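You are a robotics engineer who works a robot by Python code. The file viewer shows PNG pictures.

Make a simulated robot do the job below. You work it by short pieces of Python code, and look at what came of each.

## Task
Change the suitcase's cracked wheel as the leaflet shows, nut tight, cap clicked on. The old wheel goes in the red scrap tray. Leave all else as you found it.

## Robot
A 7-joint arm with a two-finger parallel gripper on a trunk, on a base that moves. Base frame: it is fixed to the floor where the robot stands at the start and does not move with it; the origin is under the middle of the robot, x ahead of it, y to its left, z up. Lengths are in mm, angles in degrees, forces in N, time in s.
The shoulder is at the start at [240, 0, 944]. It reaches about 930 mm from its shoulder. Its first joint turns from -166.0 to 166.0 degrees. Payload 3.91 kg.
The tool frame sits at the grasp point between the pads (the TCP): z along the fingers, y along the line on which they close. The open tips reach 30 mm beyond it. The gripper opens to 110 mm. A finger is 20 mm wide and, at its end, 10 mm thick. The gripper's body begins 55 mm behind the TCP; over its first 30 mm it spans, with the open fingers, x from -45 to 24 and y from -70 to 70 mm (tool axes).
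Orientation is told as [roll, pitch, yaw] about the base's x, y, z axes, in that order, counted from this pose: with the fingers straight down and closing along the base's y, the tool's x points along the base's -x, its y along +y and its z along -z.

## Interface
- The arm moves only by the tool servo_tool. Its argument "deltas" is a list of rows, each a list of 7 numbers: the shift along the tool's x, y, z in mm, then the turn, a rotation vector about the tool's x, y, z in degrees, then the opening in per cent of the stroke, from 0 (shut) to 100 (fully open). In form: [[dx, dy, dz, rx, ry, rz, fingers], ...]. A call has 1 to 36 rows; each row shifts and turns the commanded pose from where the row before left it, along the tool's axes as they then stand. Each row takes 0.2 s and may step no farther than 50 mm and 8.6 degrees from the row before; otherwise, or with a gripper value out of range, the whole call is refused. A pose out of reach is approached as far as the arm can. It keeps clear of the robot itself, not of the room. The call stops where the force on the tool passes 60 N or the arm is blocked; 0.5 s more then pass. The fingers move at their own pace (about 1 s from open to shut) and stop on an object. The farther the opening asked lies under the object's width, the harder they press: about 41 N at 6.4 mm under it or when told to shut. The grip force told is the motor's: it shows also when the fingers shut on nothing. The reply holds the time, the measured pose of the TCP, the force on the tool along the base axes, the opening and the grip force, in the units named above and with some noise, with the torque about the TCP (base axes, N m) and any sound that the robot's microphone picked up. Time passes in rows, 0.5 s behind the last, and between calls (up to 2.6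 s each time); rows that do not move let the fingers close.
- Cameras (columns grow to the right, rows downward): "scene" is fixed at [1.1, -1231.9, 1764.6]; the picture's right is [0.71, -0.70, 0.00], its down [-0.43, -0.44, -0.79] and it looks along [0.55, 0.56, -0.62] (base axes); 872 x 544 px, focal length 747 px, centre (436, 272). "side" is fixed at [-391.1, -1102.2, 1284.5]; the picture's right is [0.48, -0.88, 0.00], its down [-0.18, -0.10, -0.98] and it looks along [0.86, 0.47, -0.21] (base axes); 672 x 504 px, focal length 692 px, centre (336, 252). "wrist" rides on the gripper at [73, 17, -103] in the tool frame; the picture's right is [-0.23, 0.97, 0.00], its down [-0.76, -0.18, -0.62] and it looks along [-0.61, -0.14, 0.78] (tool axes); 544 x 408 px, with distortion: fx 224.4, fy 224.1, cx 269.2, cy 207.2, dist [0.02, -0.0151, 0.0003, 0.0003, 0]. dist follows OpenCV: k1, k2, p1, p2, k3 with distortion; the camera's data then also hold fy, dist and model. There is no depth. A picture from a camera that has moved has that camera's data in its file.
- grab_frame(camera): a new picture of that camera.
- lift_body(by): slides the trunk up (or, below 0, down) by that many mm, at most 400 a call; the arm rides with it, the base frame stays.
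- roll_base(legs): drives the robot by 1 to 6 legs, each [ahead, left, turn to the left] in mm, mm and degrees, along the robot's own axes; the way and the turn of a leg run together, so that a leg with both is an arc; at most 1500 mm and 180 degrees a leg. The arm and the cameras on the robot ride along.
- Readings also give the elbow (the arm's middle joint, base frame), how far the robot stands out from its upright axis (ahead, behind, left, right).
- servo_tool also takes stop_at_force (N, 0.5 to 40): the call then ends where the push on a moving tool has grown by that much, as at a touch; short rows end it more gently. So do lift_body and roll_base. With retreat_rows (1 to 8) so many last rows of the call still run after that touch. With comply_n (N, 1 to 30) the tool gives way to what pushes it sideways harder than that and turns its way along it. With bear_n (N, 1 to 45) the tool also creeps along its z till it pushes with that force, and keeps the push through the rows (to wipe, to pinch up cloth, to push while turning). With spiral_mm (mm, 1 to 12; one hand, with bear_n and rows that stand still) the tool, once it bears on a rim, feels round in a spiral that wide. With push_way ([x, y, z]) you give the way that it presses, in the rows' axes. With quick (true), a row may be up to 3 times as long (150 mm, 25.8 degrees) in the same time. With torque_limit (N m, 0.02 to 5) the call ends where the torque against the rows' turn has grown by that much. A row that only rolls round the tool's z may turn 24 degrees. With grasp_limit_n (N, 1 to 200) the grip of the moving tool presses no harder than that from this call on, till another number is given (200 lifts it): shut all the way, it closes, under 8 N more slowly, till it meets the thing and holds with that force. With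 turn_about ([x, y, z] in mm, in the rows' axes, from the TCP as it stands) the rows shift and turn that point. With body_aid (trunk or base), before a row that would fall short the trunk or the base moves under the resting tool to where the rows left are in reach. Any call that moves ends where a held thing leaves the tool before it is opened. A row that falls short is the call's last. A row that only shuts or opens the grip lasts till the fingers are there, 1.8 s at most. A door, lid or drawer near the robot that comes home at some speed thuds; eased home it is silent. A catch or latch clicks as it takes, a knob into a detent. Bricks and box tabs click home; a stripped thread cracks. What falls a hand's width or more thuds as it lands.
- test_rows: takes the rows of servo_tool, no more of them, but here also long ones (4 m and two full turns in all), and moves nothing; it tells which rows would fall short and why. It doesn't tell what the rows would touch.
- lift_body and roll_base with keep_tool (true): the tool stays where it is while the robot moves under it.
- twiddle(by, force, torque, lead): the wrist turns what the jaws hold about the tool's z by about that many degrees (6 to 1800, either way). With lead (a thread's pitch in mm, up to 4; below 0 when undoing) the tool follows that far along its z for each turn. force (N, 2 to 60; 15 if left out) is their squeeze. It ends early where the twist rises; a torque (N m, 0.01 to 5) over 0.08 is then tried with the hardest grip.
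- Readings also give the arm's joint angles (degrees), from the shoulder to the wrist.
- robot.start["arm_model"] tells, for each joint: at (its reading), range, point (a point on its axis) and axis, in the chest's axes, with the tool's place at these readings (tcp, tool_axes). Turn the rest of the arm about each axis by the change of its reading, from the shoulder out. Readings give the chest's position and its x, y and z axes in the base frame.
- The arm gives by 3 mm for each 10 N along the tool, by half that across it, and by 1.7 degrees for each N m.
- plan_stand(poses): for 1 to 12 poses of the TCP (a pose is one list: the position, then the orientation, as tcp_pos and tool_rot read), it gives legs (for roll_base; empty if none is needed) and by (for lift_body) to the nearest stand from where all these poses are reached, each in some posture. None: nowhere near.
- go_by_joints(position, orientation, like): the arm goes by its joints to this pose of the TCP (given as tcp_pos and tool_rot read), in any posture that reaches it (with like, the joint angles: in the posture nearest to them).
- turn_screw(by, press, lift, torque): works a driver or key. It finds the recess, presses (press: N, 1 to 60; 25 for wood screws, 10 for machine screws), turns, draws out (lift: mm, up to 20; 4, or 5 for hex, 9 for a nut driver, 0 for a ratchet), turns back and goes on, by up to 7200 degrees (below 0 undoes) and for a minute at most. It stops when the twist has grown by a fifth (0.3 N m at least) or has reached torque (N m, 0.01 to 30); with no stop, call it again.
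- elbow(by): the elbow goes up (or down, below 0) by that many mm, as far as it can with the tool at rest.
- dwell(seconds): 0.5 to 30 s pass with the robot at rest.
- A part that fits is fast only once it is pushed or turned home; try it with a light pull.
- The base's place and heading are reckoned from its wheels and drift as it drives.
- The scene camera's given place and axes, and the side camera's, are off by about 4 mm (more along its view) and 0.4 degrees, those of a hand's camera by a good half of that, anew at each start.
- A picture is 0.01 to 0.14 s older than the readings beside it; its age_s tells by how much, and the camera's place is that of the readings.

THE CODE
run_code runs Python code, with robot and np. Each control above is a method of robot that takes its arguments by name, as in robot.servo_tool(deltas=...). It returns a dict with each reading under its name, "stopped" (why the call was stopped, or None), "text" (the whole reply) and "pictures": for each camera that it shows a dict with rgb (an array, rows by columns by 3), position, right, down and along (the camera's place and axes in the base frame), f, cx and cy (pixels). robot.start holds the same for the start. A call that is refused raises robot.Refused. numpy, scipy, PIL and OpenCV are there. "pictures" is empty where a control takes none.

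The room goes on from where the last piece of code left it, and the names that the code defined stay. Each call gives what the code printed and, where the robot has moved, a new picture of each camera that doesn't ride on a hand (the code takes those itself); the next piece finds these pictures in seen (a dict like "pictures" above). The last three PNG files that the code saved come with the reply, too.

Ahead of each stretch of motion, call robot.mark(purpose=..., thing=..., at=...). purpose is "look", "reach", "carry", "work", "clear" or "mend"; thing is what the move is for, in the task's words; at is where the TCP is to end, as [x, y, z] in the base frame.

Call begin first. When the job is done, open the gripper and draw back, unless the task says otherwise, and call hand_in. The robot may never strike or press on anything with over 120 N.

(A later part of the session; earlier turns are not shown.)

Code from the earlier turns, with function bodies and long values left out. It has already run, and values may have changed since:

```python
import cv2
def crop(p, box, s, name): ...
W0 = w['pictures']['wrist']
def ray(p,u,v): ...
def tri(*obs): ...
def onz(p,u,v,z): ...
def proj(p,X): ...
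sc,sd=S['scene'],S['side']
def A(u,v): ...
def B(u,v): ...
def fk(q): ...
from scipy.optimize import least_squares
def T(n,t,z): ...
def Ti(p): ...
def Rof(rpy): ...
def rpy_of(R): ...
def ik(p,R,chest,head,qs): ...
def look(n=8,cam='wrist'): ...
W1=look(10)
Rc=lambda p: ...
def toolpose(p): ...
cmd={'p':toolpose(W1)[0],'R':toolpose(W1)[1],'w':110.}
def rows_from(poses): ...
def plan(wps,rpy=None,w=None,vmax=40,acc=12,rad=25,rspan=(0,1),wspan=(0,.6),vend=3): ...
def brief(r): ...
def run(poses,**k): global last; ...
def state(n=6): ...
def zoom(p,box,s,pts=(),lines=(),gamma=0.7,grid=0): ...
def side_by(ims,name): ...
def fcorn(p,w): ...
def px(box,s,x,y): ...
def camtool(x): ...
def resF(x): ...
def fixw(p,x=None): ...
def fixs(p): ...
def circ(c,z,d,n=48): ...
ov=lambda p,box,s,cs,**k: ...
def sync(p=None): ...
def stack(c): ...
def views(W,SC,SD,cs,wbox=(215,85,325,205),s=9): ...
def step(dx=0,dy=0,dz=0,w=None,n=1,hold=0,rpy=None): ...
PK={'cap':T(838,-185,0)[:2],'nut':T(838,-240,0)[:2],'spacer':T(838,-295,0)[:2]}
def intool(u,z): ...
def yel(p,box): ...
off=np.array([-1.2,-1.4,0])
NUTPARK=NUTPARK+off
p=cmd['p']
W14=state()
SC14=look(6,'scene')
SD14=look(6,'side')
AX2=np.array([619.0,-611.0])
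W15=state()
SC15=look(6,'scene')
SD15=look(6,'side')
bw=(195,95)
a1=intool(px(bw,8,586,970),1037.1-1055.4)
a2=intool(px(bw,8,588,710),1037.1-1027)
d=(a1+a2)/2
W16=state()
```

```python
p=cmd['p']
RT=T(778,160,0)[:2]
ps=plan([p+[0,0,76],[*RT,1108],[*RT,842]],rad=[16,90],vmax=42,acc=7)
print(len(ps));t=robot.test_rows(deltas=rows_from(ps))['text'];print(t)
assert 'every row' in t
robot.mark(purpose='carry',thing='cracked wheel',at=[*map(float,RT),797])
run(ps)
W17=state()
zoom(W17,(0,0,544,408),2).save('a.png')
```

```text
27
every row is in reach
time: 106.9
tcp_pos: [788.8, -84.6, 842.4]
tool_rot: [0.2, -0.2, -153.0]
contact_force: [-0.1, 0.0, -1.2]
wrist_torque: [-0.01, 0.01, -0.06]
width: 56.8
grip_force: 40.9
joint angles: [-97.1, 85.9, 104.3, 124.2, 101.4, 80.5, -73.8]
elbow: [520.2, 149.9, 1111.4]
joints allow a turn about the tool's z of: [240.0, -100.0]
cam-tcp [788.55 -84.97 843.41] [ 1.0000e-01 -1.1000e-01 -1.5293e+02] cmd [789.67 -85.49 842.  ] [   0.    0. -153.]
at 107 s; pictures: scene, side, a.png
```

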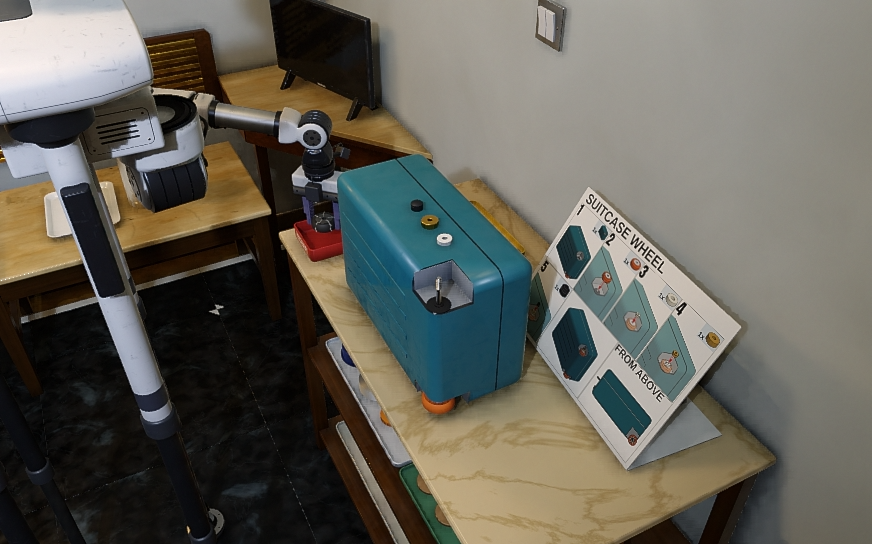

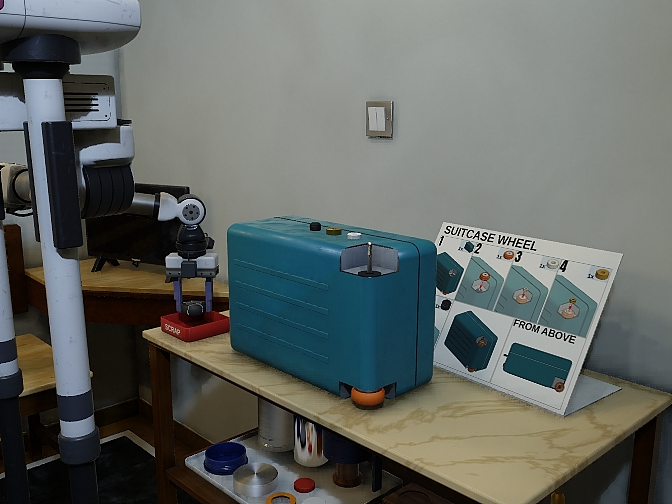

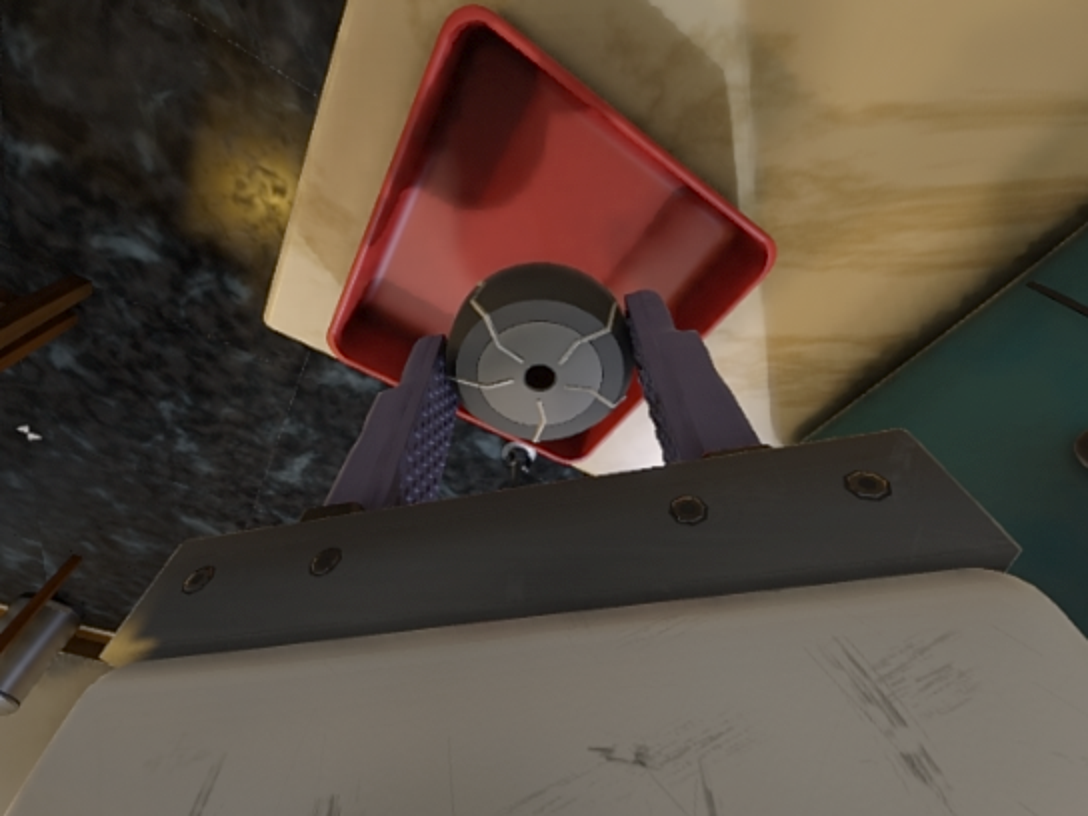

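```python
C=np.array([Ti(onz(fixw(W17),u/2,v/2,795)) for u,v in [(468,8),(773,250),(575,460),(330,345)]]);print(C,C.mean(0))
c=C.mean(0);assert abs(c[0]-778)<12 and abs(c[1]-160)<12
RT=T(c[0],c[1],0)[:2]
run(plan([[*RT,808]],acc=7,vend=4))
run([(np.r_[RT,z],cmd['R'],0) for z in np.arange(806,785,-2.)],stop_at_force=3)
W18=state()
zoom(W18,(0,0,544,408),2).save('a.png')
SC18=look(6,'scene');SD18=look(6,'side')
side_by([zoom(SD18,(340,210,400,285),10),zoom(SC18,(410,245,470,320),10)],'b.png')
```

```text
[[837.5 218.1 795. ]
 [837.2 106.8 795. ]
 [723.6 106.6 795. ]
 [724.7 220.2 795. ]] [780.75  162.925 795.   ]
time: 108.2
tcp_pos: [793.4, -81.4, 807.4]
tool_rot: [0.1, -0.2, -153.0]
contact_force: [-0.3, 0.1, -0.5]
wrist_torque: [0.01, 0.02, -0.01]
width: 56.8
grip_force: 40.8
joint angles: [-96.2, 83.6, 108.2, 121.5, 105.1, 78.1, -73.1]
elbow: [525.1, 145.6, 1097.0]
joints allow a turn about the tool's z of: [250.0, -120.0]
time: 110.1
tcp_pos: [793.9, -84.6, 797.3]
tool_rot: [0.1, -0.2, -153.0]
contact_force: [-0.7, -0.5, 0.2]
wrist_torque: [0.02, 0.02, 0.02]
width: 56.8
grip_force: 40.8
joint angles: [-95.7, 82.8, 109.4, 120.9, 106.3, 77.3, -73.3]
elbow: [532.2, 143.9, 1091.6]
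joints allow a turn about the tool's z of: [250.0, -120.0]
stopped in row 7: the force on the tool changed by as much as was asked; the commanded pose now lies on the row's line, as far along as the tool got
STOPPED stopped in row 7: the force on the tool changed by as much as was asked; the commanded pose now lies on the row's line, as far along as the tool got
cam-tcp [794.22 -83.08 797.41] [ 1.0000e-02 -9.0000e-02 -1.5287e+02] cmd [793.18 -83.55 786.  ] [   0.    0. -153.]
at 110 s; pictures: scene, side, a.png, b.png
```

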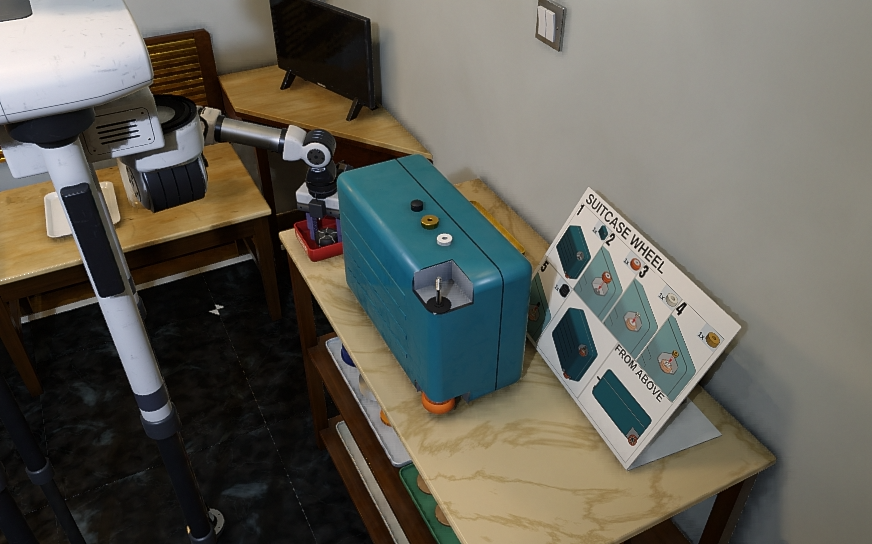

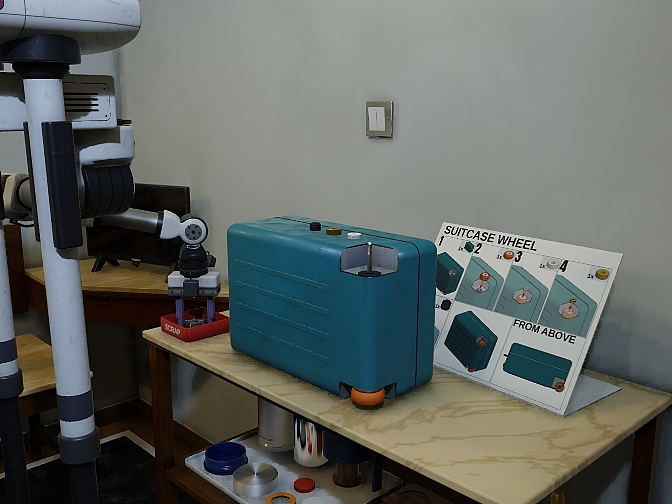

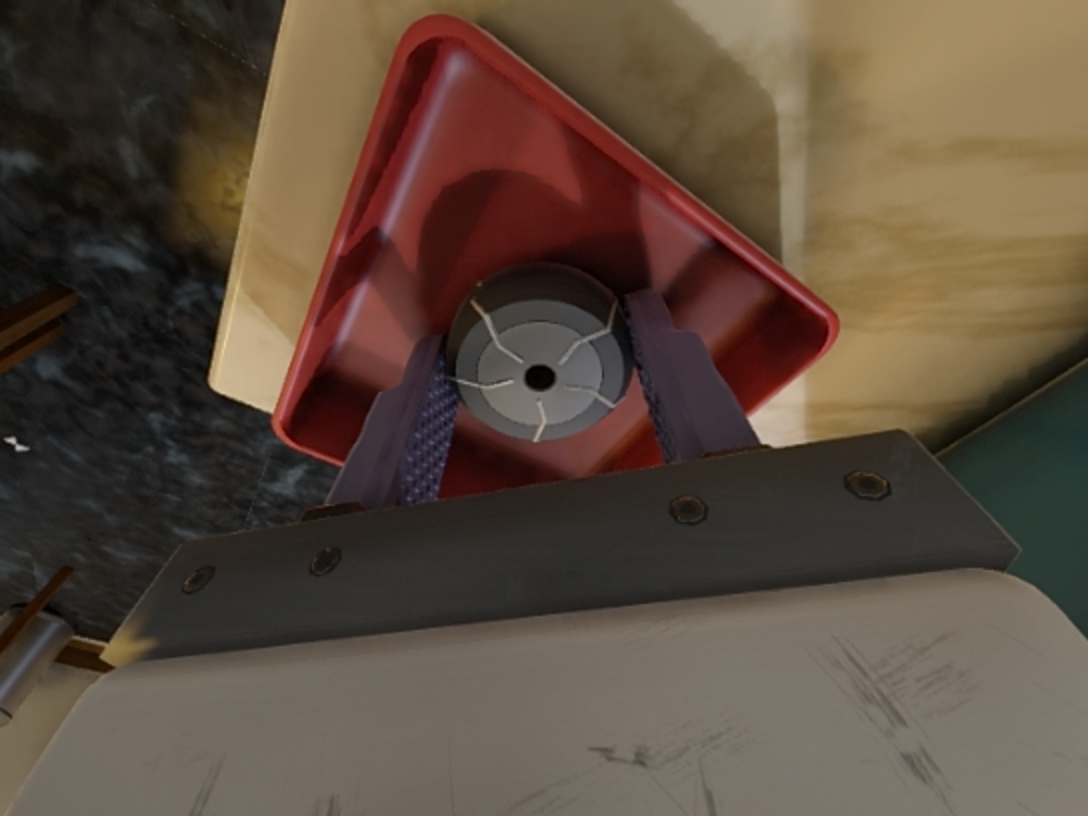

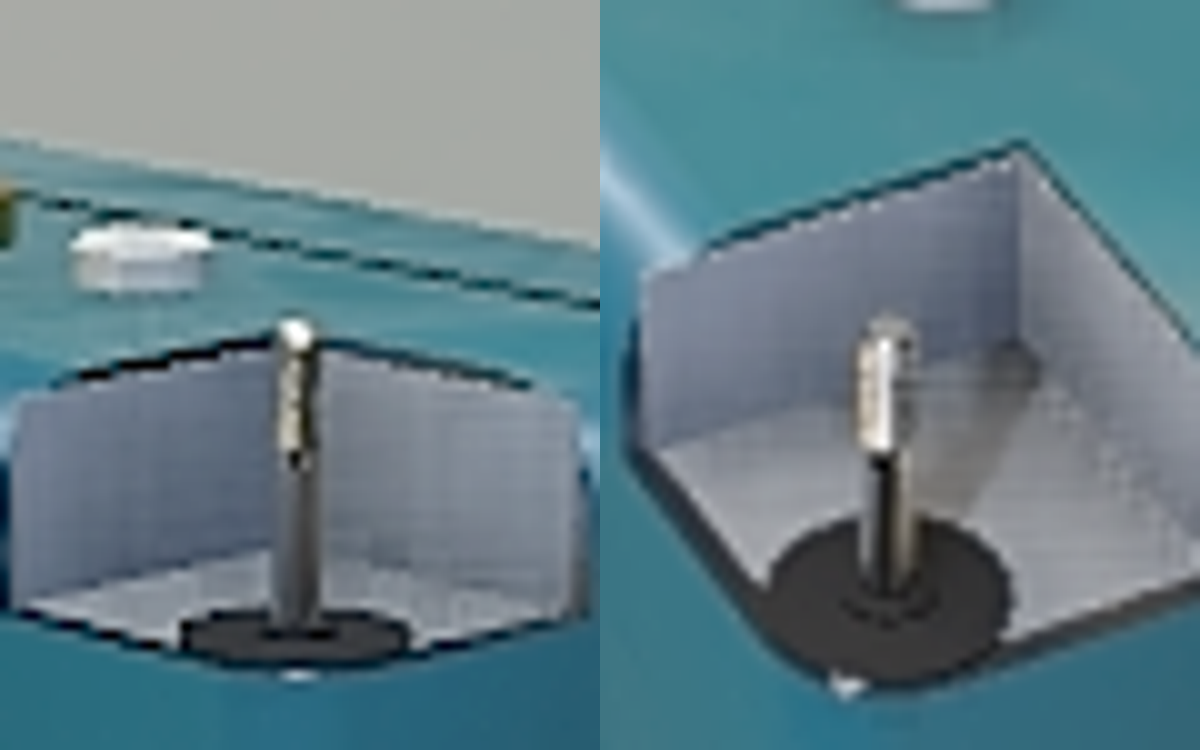

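```python
cmd['p']=np.r_[RT,797.3]
robot.mark(purpose='clear',thing='cracked wheel',at=[*map(float,RT),860])
run(step(w=78))
NW=T(1085,89,0)[:2]
ps=plan([[*RT,885],T(980,150,890),[*NW,875],[*NW,840]],rad=[35,70,18],vmax=40,acc=10)
t=robot.test_rows(deltas=rows_from(ps))['text'];print(t)
assert 'every row' in t
robot.mark(purpose='reach',thing='new wheel',at=[*map(float,NW),797])
run(ps)
W19=state()
zoom(W19,(0,0,544,408),2).save('a.png')
zoom(W19,(195,75,345,205),8).save('b.png')
```

```text
time: 110.9
tcp_pos: [794.3, -82.7, 796.3]
tool_rot: [0.1, -0.2, -153.0]
contact_force: [0.5, 0.3, 0.0]
mean force: [-0.05, 0.23, 0.17]
wrist_torque: [0.04, -0.01, -0.01]
width: 77.9
grip_force: 0.0
joint angles: [-95.7, 82.8, 109.4, 120.7, 106.2, 77.3, -73.2]
elbow: [532.2, 143.9, 1091.6]
joints allow a turn about the tool's z of: [250.0, -120.0]
every row is in reach
time: 114.6
tcp_pos: [1061.0, -246.8, 838.9]
tool_rot: [0.2, -0.2, -153.0]
contact_force: [-0.5, -0.2, -0.4]
wrist_torque: [-0.01, 0.0, -0.04]
width: 77.9
grip_force: 0.1
joint angles: [-44.9, 82.4, 96.3, 62.1, 93.7, 80.9, -63.0]
elbow: [757.3, -67.6, 1101.2]
joints allow a turn about the tool's z of: [230.0, -110.0]
cam-tcp [1059.49 -246.42  838.34] [ 1.3000e-01 -1.4000e-01 -1.5302e+02] cmd [1060.27 -246.94  840.  ] [   0.    0. -153.]
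at 115 s; pictures: scene, side, a.png, b.png
```

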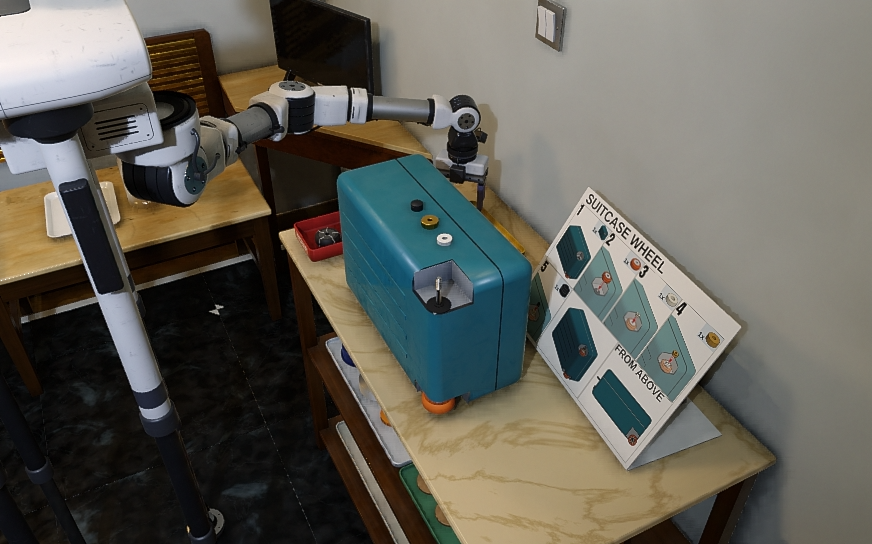

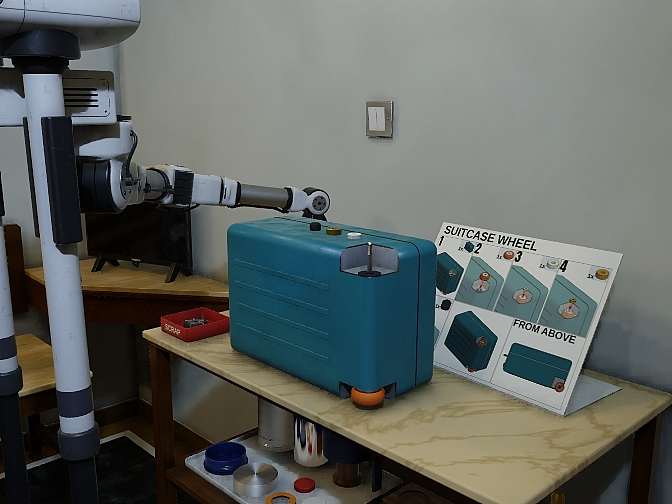

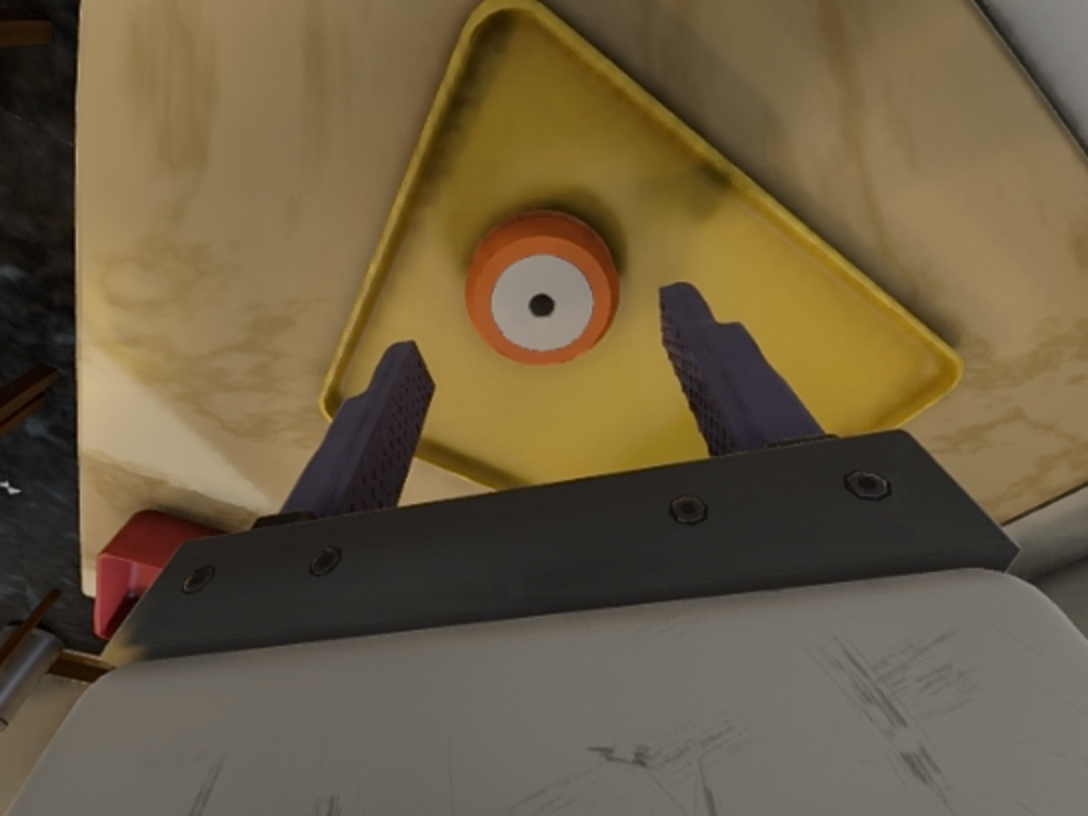

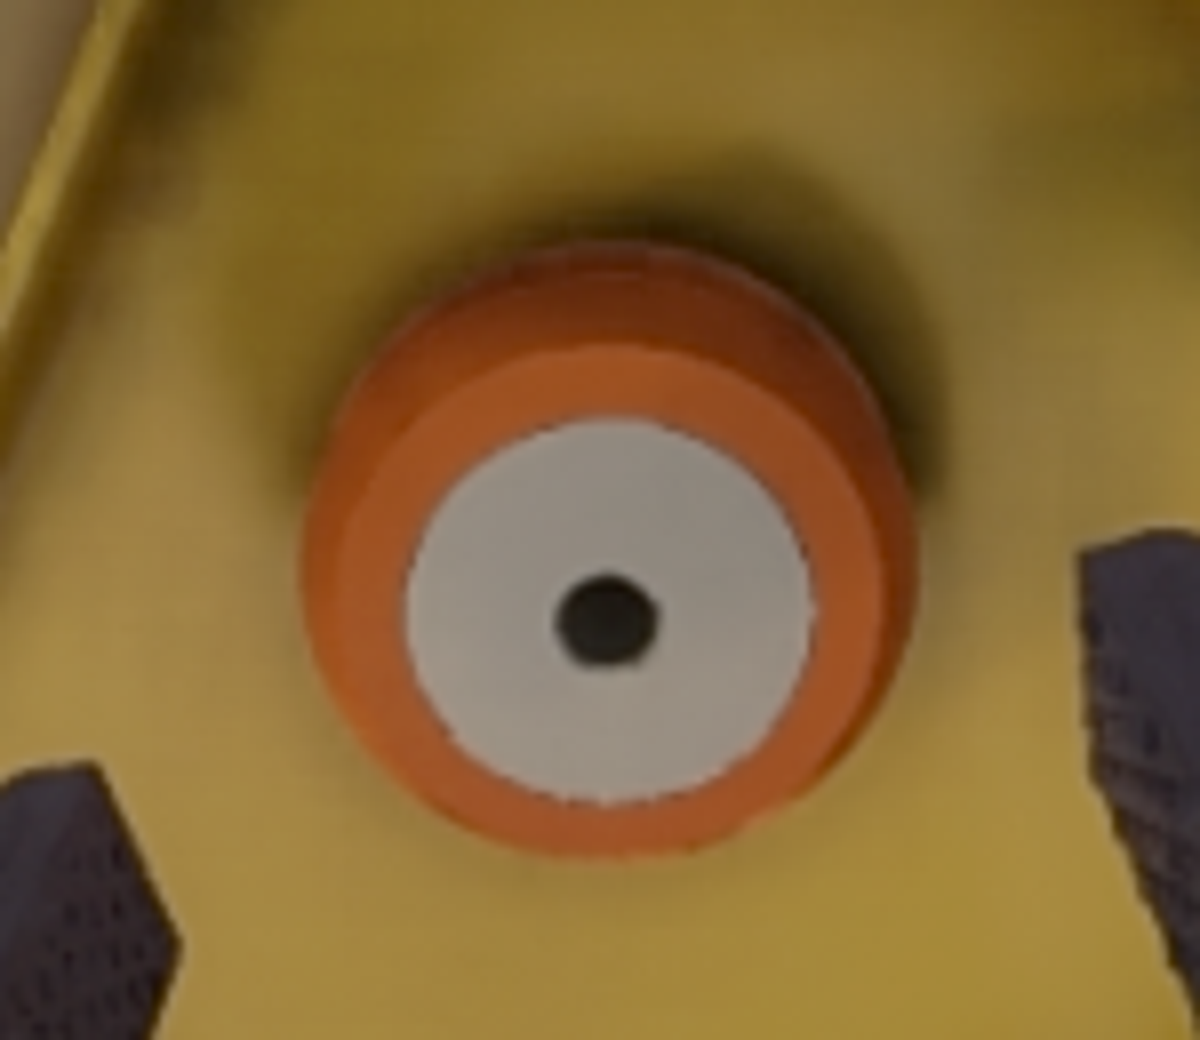

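```python
b2=(195,75)
for zz in (48,50,52,54):
    print(zz,intool(px(b2,8,608,620),zz),np.linalg.norm(intool(px(b2,8,404,612),zz)-intool(px(b2,8,815,612),zz)))
print('old held',intool(px(bw,8,600,752),10.1),np.linalg.norm(intool(px(bw,8,348,738),10.1)-intool(px(bw,8,853,738),10.1)))
d=intool(px(b2,8,608,620),52)
tgt=cmd['p']+cmd['R']@np.array([d[0],d[1],41.5]);print(tgt)
assert np.abs(d[:2]).max()<6
run(plan([tgt+[0,0,22],tgt],w=70,rad=8,acc=7))
W20=state()
zoom(W20,(195,95,345,225),8).save('b.png')
```

```text
48 [ 4.15  2.13 48.  ] 36.326852327169775
50 [ 3.24  1.93 50.  ] 36.8095476744825
52 [ 2.33  1.73 52.  ] 37.30199056350747
54 [ 1.42  1.53 54.  ] 37.78468605136213
old held [-1.17  0.21 10.1 ] 37.25853593473581
[1063.12872203 -247.42353335  798.5       ]
time: 116.0
tcp_pos: [1063.0, -247.9, 797.4]
tool_rot: [0.1, -0.3, -153.0]
contact_force: [0.5, -0.2, 0.0]
wrist_torque: [0.05, -0.03, -0.02]
width: 69.9
grip_force: 0.1
joint angles: [-43.1, 79.3, 97.8, 58.1, 94.9, 77.8, -61.3]
elbow: [756.1, -78.9, 1084.0]
joints allow a turn about the tool's z of: [230.0, -110.0]
cam-tcp [1062.09 -247.63  797.3 ] [-2.000e-02 -1.500e-01 -1.529e+02] cmd [1063.13 -247.42  798.5 ] [   0.    0. -153.]
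at 116 s; pictures: scene, side, b.png
```

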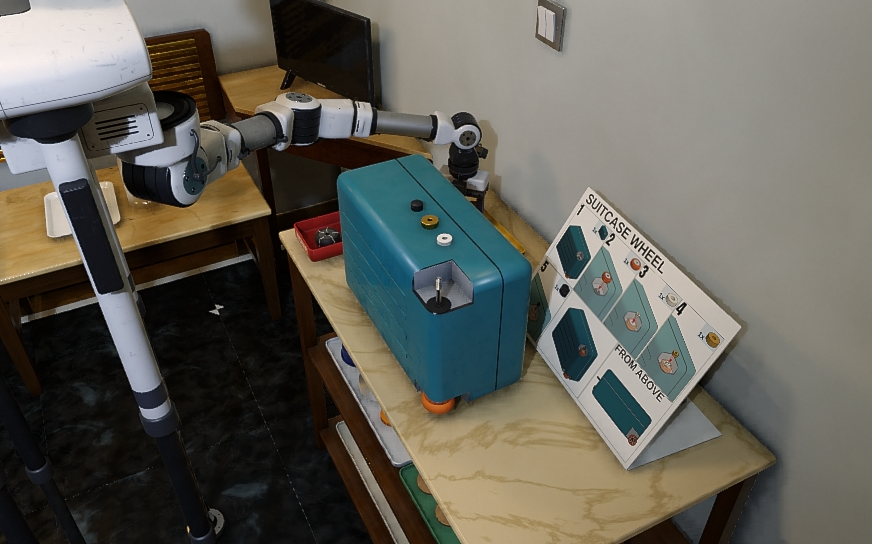

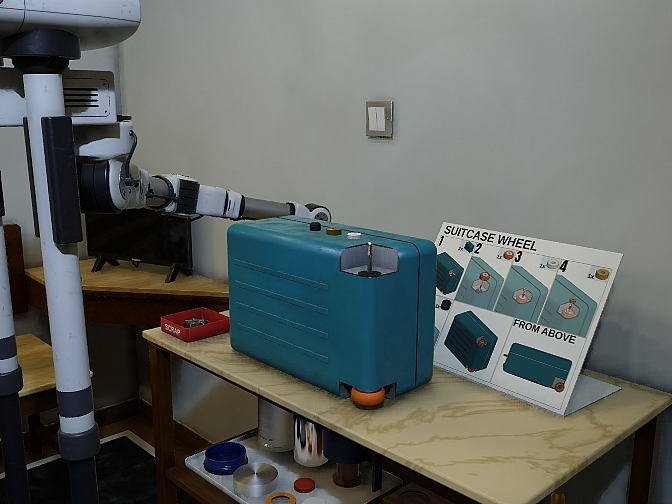

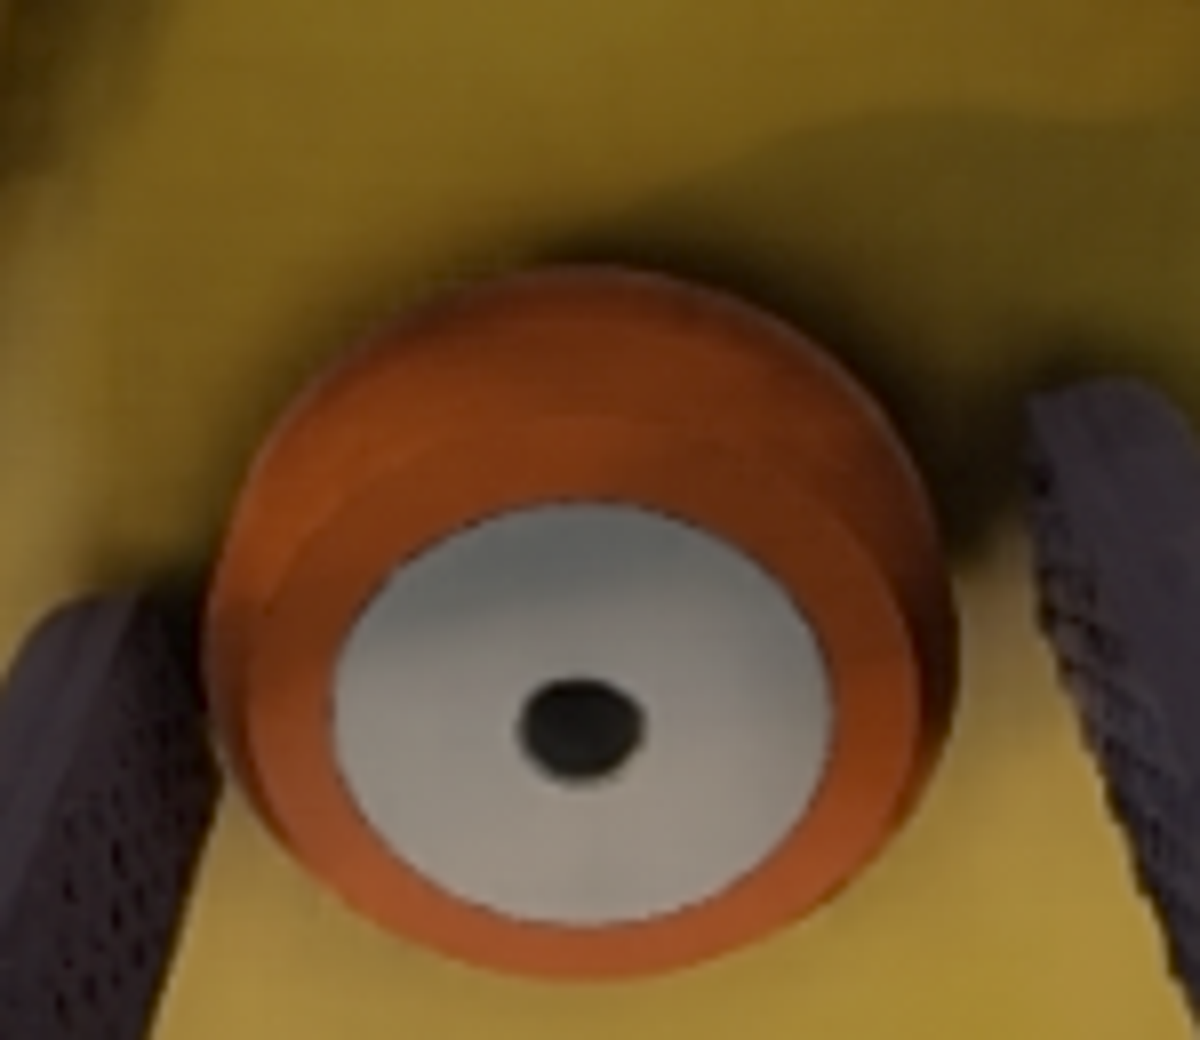

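```python
run(step(0,-0.5,0,w=0,hold=2))
W21=state()
zoom(W21,(195,95,345,225),8).save('b.png')
def blob(p,u,r,dark=True):
    x0,y0=int(u[0]-r),int(u[1]-r);g=p['rgb'][y0:y0+2*r+1,x0:x0+2*r+1].astype(float).mean(2)
    g=cv2.resize(g,None,fx=8,fy=8,interpolation=cv2.INTER_CUBIC)
    c=g[g.shape[0]//2-8:g.shape[0]//2+8,g.shape[1]//2-8:g.shape[1]//2+8].mean();e=np.median(np.r_[g[0],g[-1],g[:,0],g[:,-1]])
    m=((g<(c+e)/2) if dark else (g>(c+e)/2)).astype(np.uint8)
    n,l=cv2.connectedComponents(m);m=l==l[g.shape[0]//2,g.shape[1]//2];ys,xs=np.nonzero(m)
    return np.array([x0+(xs.mean()+.5)/8-.5,y0+(ys.mean()+.5)/8-.5]),2*np.sqrt(m.sum()/np.pi)/8
u,dd=blob(W21,px(bw,8,588,730),13);print(u,dd,intool(u,10.3))
u2,dd=blob(W18,px(bw,8,600,752),13);print(u2,dd,intool(u2,10.1))
```

```text
time: 117.1
tcp_pos: [1063.0, -247.7, 797.4]
tool_rot: [0.1, -0.3, -153.0]
contact_force: [0.7, -0.4, -0.1]
mean force: [-0.15, 0.27, 0.04]
wrist_torque: [0.02, 0.01, 0.03]
width: 56.7
grip_force: 40.8
joint angles: [-43.1, 79.3, 97.8, 58.1, 95.0, 77.9, -61.4]
elbow: [756.1, -78.9, 1084.0]
joints allow a turn about the tool's z of: [230.0, -110.0]
cam-tcp [1062.09 -247.55  797.28] [-7.0000e-02 -1.3000e-01 -1.5289e+02] cmd [1062.9  -246.98  798.5 ] [   0.    0. -153.]
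[268.58746331 185.91779599] 14.259047647016834 [ 0.61  0.07 10.3 ]
[269.52829319 188.37879633] 14.780394235659374 [-1.09  0.25 10.1 ]
at 117 s; pictures: scene, side, b.png
```

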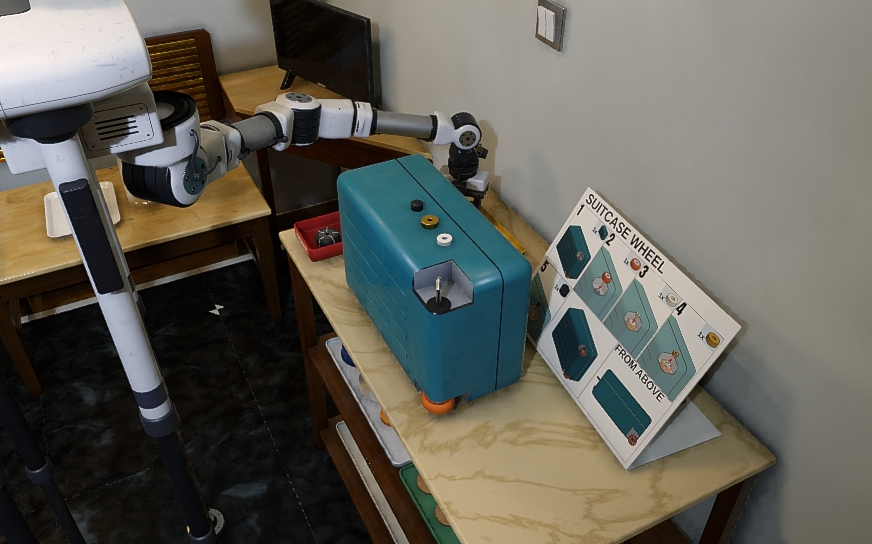

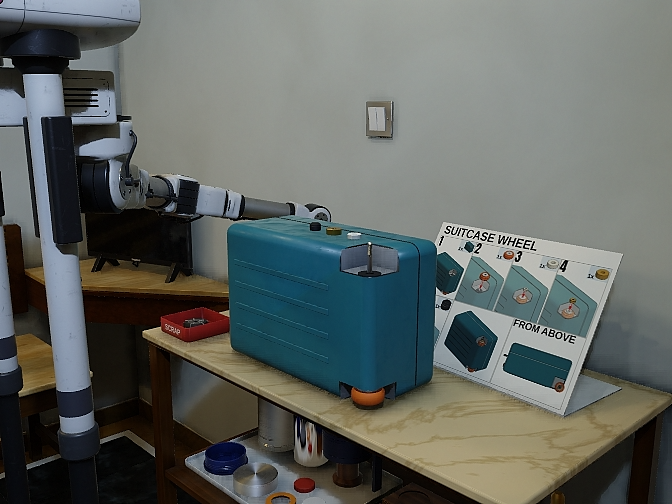

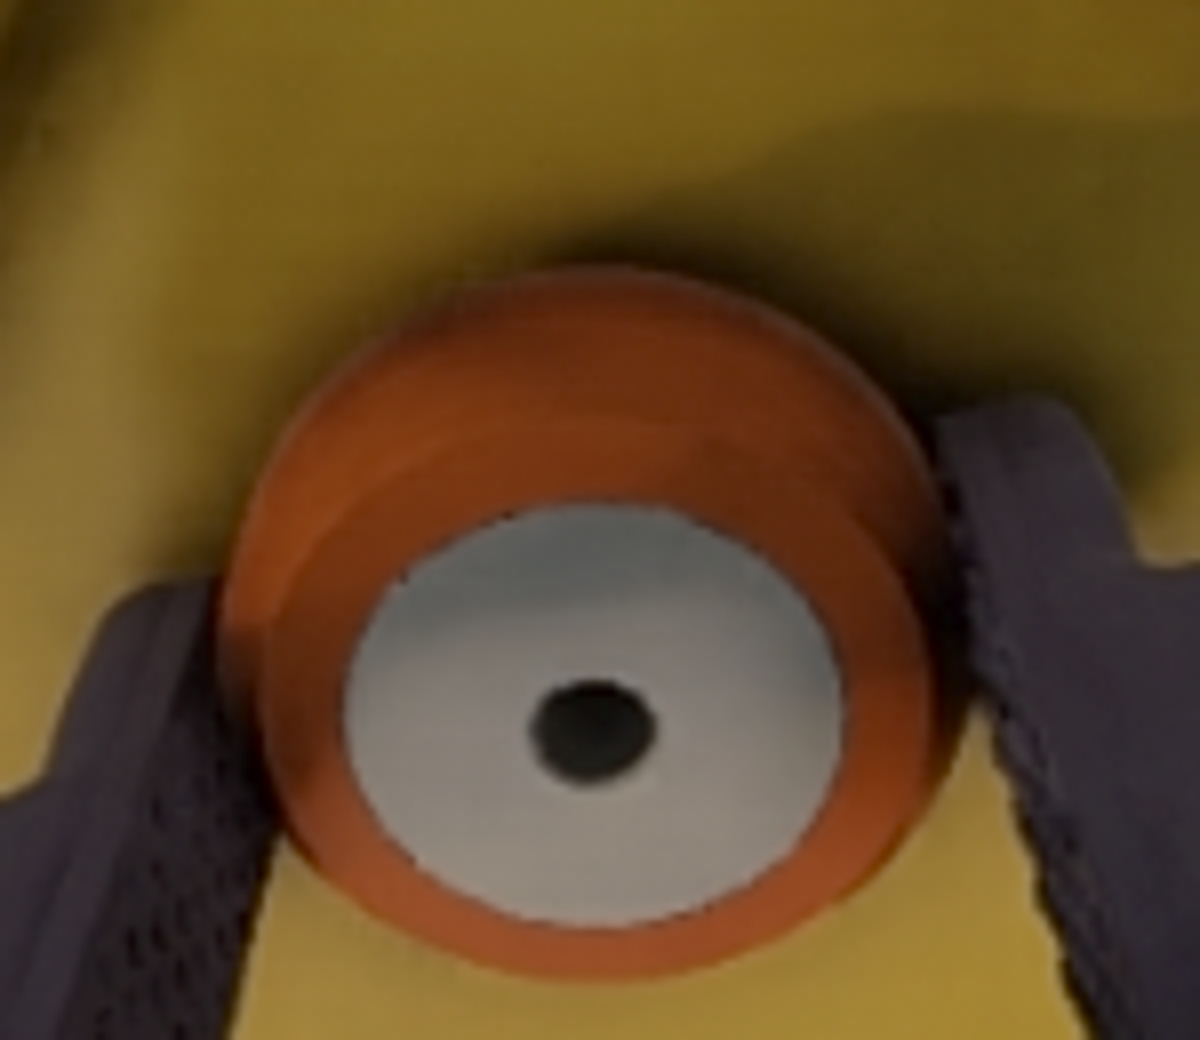

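```python
p=cmd['p'];A3=np.array([619.4,-610.6])
ps=plan([[p[0],p[1],1125],[*A3,1122],[*A3,1096]],rad=[100,20],vmax=44,acc=9)
print(len(ps));t=robot.test_rows(deltas=rows_from(ps))['text'];print(t)
assert 'every row' in t
robot.mark(purpose='carry',thing='new wheel',at=[*map(float,A3),1037])
run(ps)
W22=state();SC22=look(8,'scene');SD22=look(8,'side')
zoom(W22,(130,0,410,230),4).save('a.png')
side_by([zoom(SD22,(340,200,400,275),10),zoom(SC22,(410,235,470,310),10)],'b.png')
u,dd=blob(W22,px(bw,8,588,730),13);print(u,dd,intool(u,10.5))
```

```text
26
every row is in reach
time: 122.6
tcp_pos: [617.4, -609.1, 1096.3]
tool_rot: [0.1, -0.3, -153.0]
contact_force: [-0.2, 0.7, -0.9]
wrist_torque: [-0.04, -0.01, 0.04]
width: 56.7
grip_force: 41.1
joint angles: [-10.7, 110.1, 81.2, 106.9, 68.1, 92.0, -143.3]
elbow: [748.5, -273.3, 1278.5]
joints allow a turn about the tool's z of: [320.0, -30.0]
cam-tcp [ 617.78 -609.76 1096.46] [-6.0000e-02 -1.9000e-01 -1.5293e+02] cmd [ 619.4 -610.6 1096. ] [   0.    0. -153.]
[269.06089836 186.18536049] 14.424122134704774 [ 0.23  0.27 10.5 ]
at 123 s; pictures: scene, side, a.png, b.png
```

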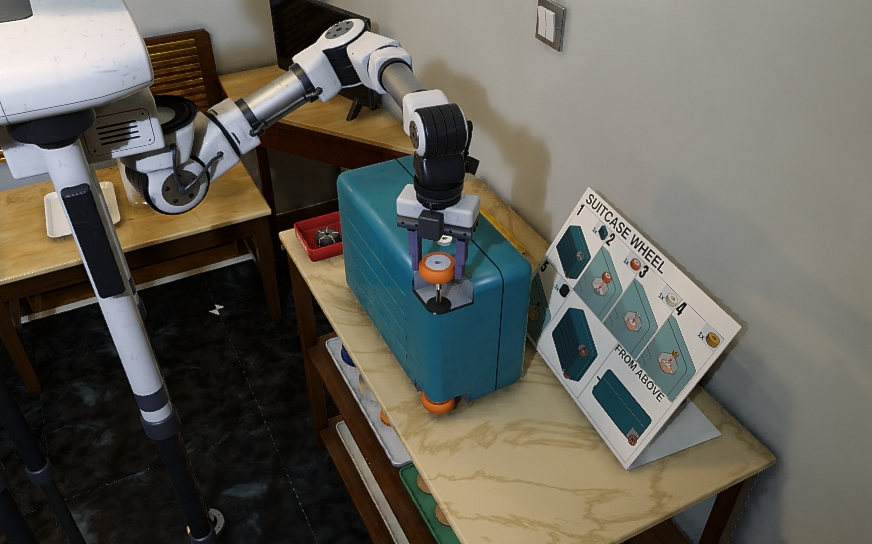

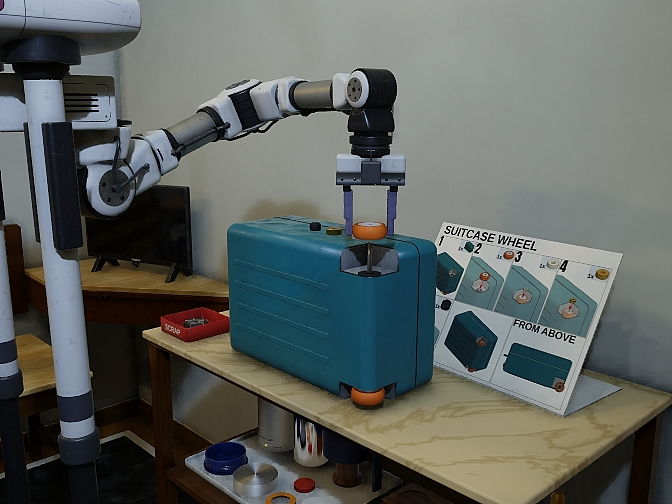

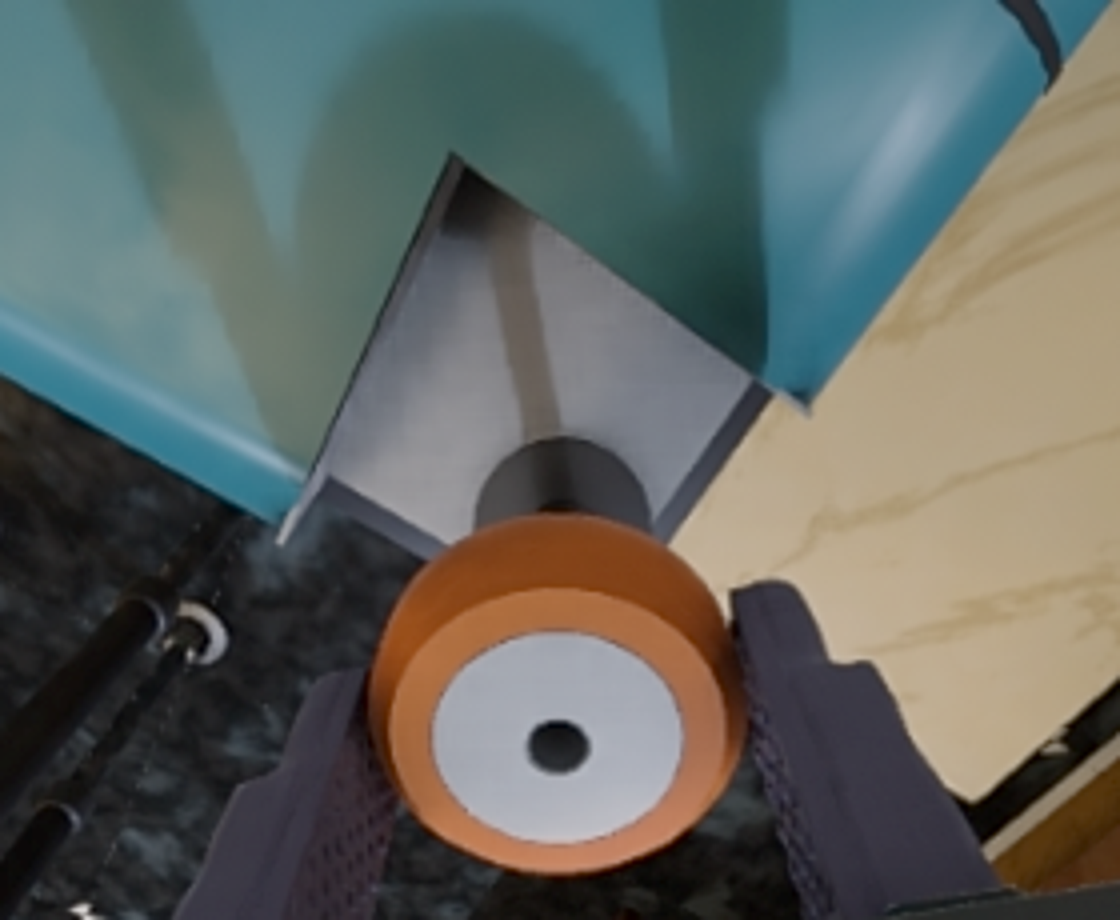

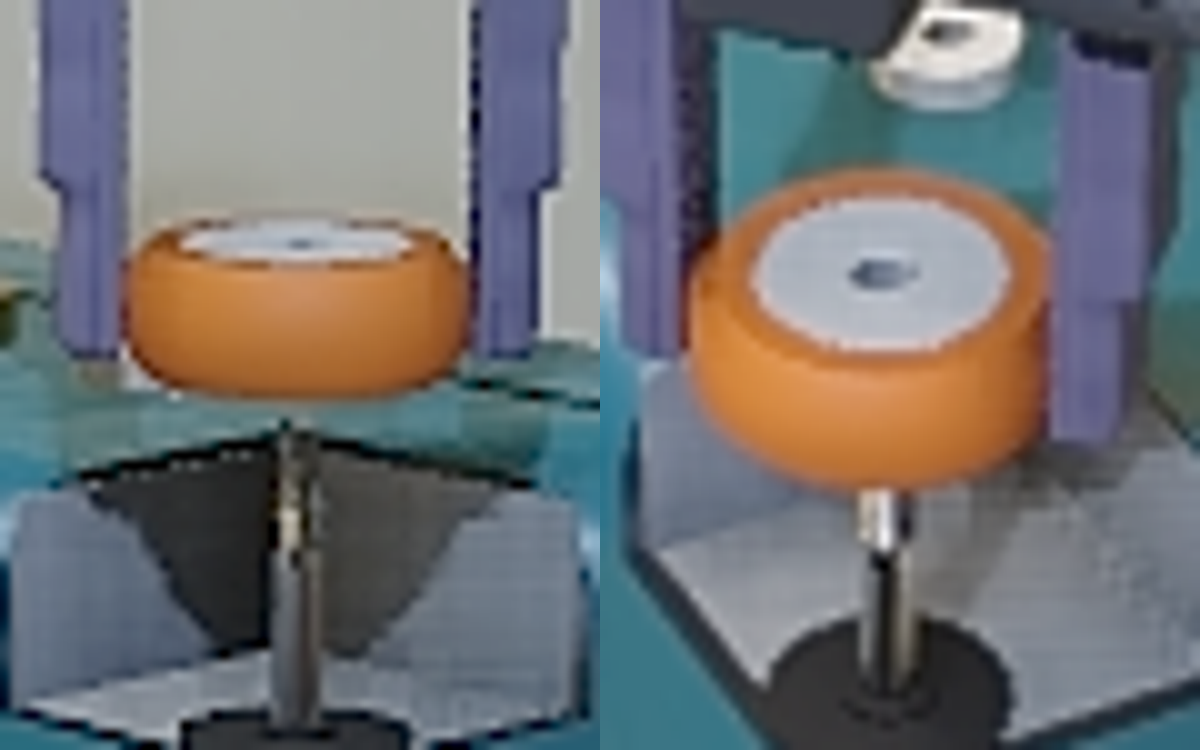

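```python
def fitcirc(P):
    P=np.array(P)[:,:2];f=least_squares(lambda x:np.linalg.norm(P-x[:2],axis=1)-x[2],[*P.mean(0),15]);return f.x.round(2)
b3=(130,0)
pts=[(476,520),(484,488),(505,458),(535,441),(565,436),(600,444),(630,468),(647,500),(652,528)]
a,R=toolpose(W22)
c=fitcirc([onz(fixw(W22),*px(b3,4,*q),1002) for q in pts]);print('disc',c,c[:2]-a[:2])
print('corner',onz(fixw(W22),*px(b3,4,453,151),1040))
X0=tri((fixs(SD18),*px((340,210),10,300,322)),(fixs(SC18),*px((410,245),10,287,328)));print('axle top',X0)
X1=tri((fixs(SD22),*px((340,200),10,298.5,241)),(fixs(SC22),*px((410,235),10,282,274)));print('hub',X1)
print(onz(fixs(SC18),*px((410,245),10,287,328),1055.4),onz(fixs(SC22),*px((410,235),10,282,274),1085.9))
```

```text
disc [ 619.66 -610.44   19.17] [ 1.87550607 -0.67577544]
corner [ 680.9 -578.9 1040. ]
axle top (array([ 616.5, -610. , 1055.6]), [0.0, 0.0])
hub (array([ 614.9, -610.3, 1086.1]), [0.1, 0.1])
[ 616.6 -609.8 1055.4] [ 615.1 -610.3 1085.9]
at 123 s; pictures: none, as the robot has not moved
```

```python
A3=cmd['p'][:2]+[1.3,-0.4]
zs=[1094.5,1092.5,1090.5,1088.5,1086,1083,1079,1074,1069,1064,1059,1054,1049,1045,1042,1040,1038.5,1037,1035.5,1034,1033]
run([(np.r_[A3,z],cmd['R'],0) for z in zs],stop_at_force=6)
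W23=state();SC23=look(6,'scene');SD23=look(6,'side')
views(W23,SC23,SD23,[],wbox=(195,95,345,230),s=8)
```

```text
time: 125.5
tcp_pos: [621.2, -610.2, 1067.8]
tool_rot: [0.2, -0.3, -153.0]
contact_force: [-1.1, 0.4, 0.9]
wrist_torque: [0.01, 0.03, 0.02]
width: 56.7
grip_force: 40.6
joint angles: [-10.8, 108.4, 84.0, 108.4, 70.6, 89.5, -143.6]
elbow: [754.2, -274.5, 1265.7]
joints allow a turn about the tool's z of: [320.0, -30.0]
stopped in row 12: the force on the tool changed by as much as was asked; the commanded pose now lies on the row's line, as far along as the tool got
STOPPED stopped in row 12: the force on the tool changed by as much as was asked; the commanded pose now lies on the row's line, as far along as the tool got
cam-tcp [ 620.04 -610.9  1068.47] [ 6.0000e-02 -2.2000e-01 -1.5292e+02] cmd [ 620.7 -611.  1033. ] [   0.    0. -153.]
at 125 s; pictures: scene, side, a.png, b.png
```

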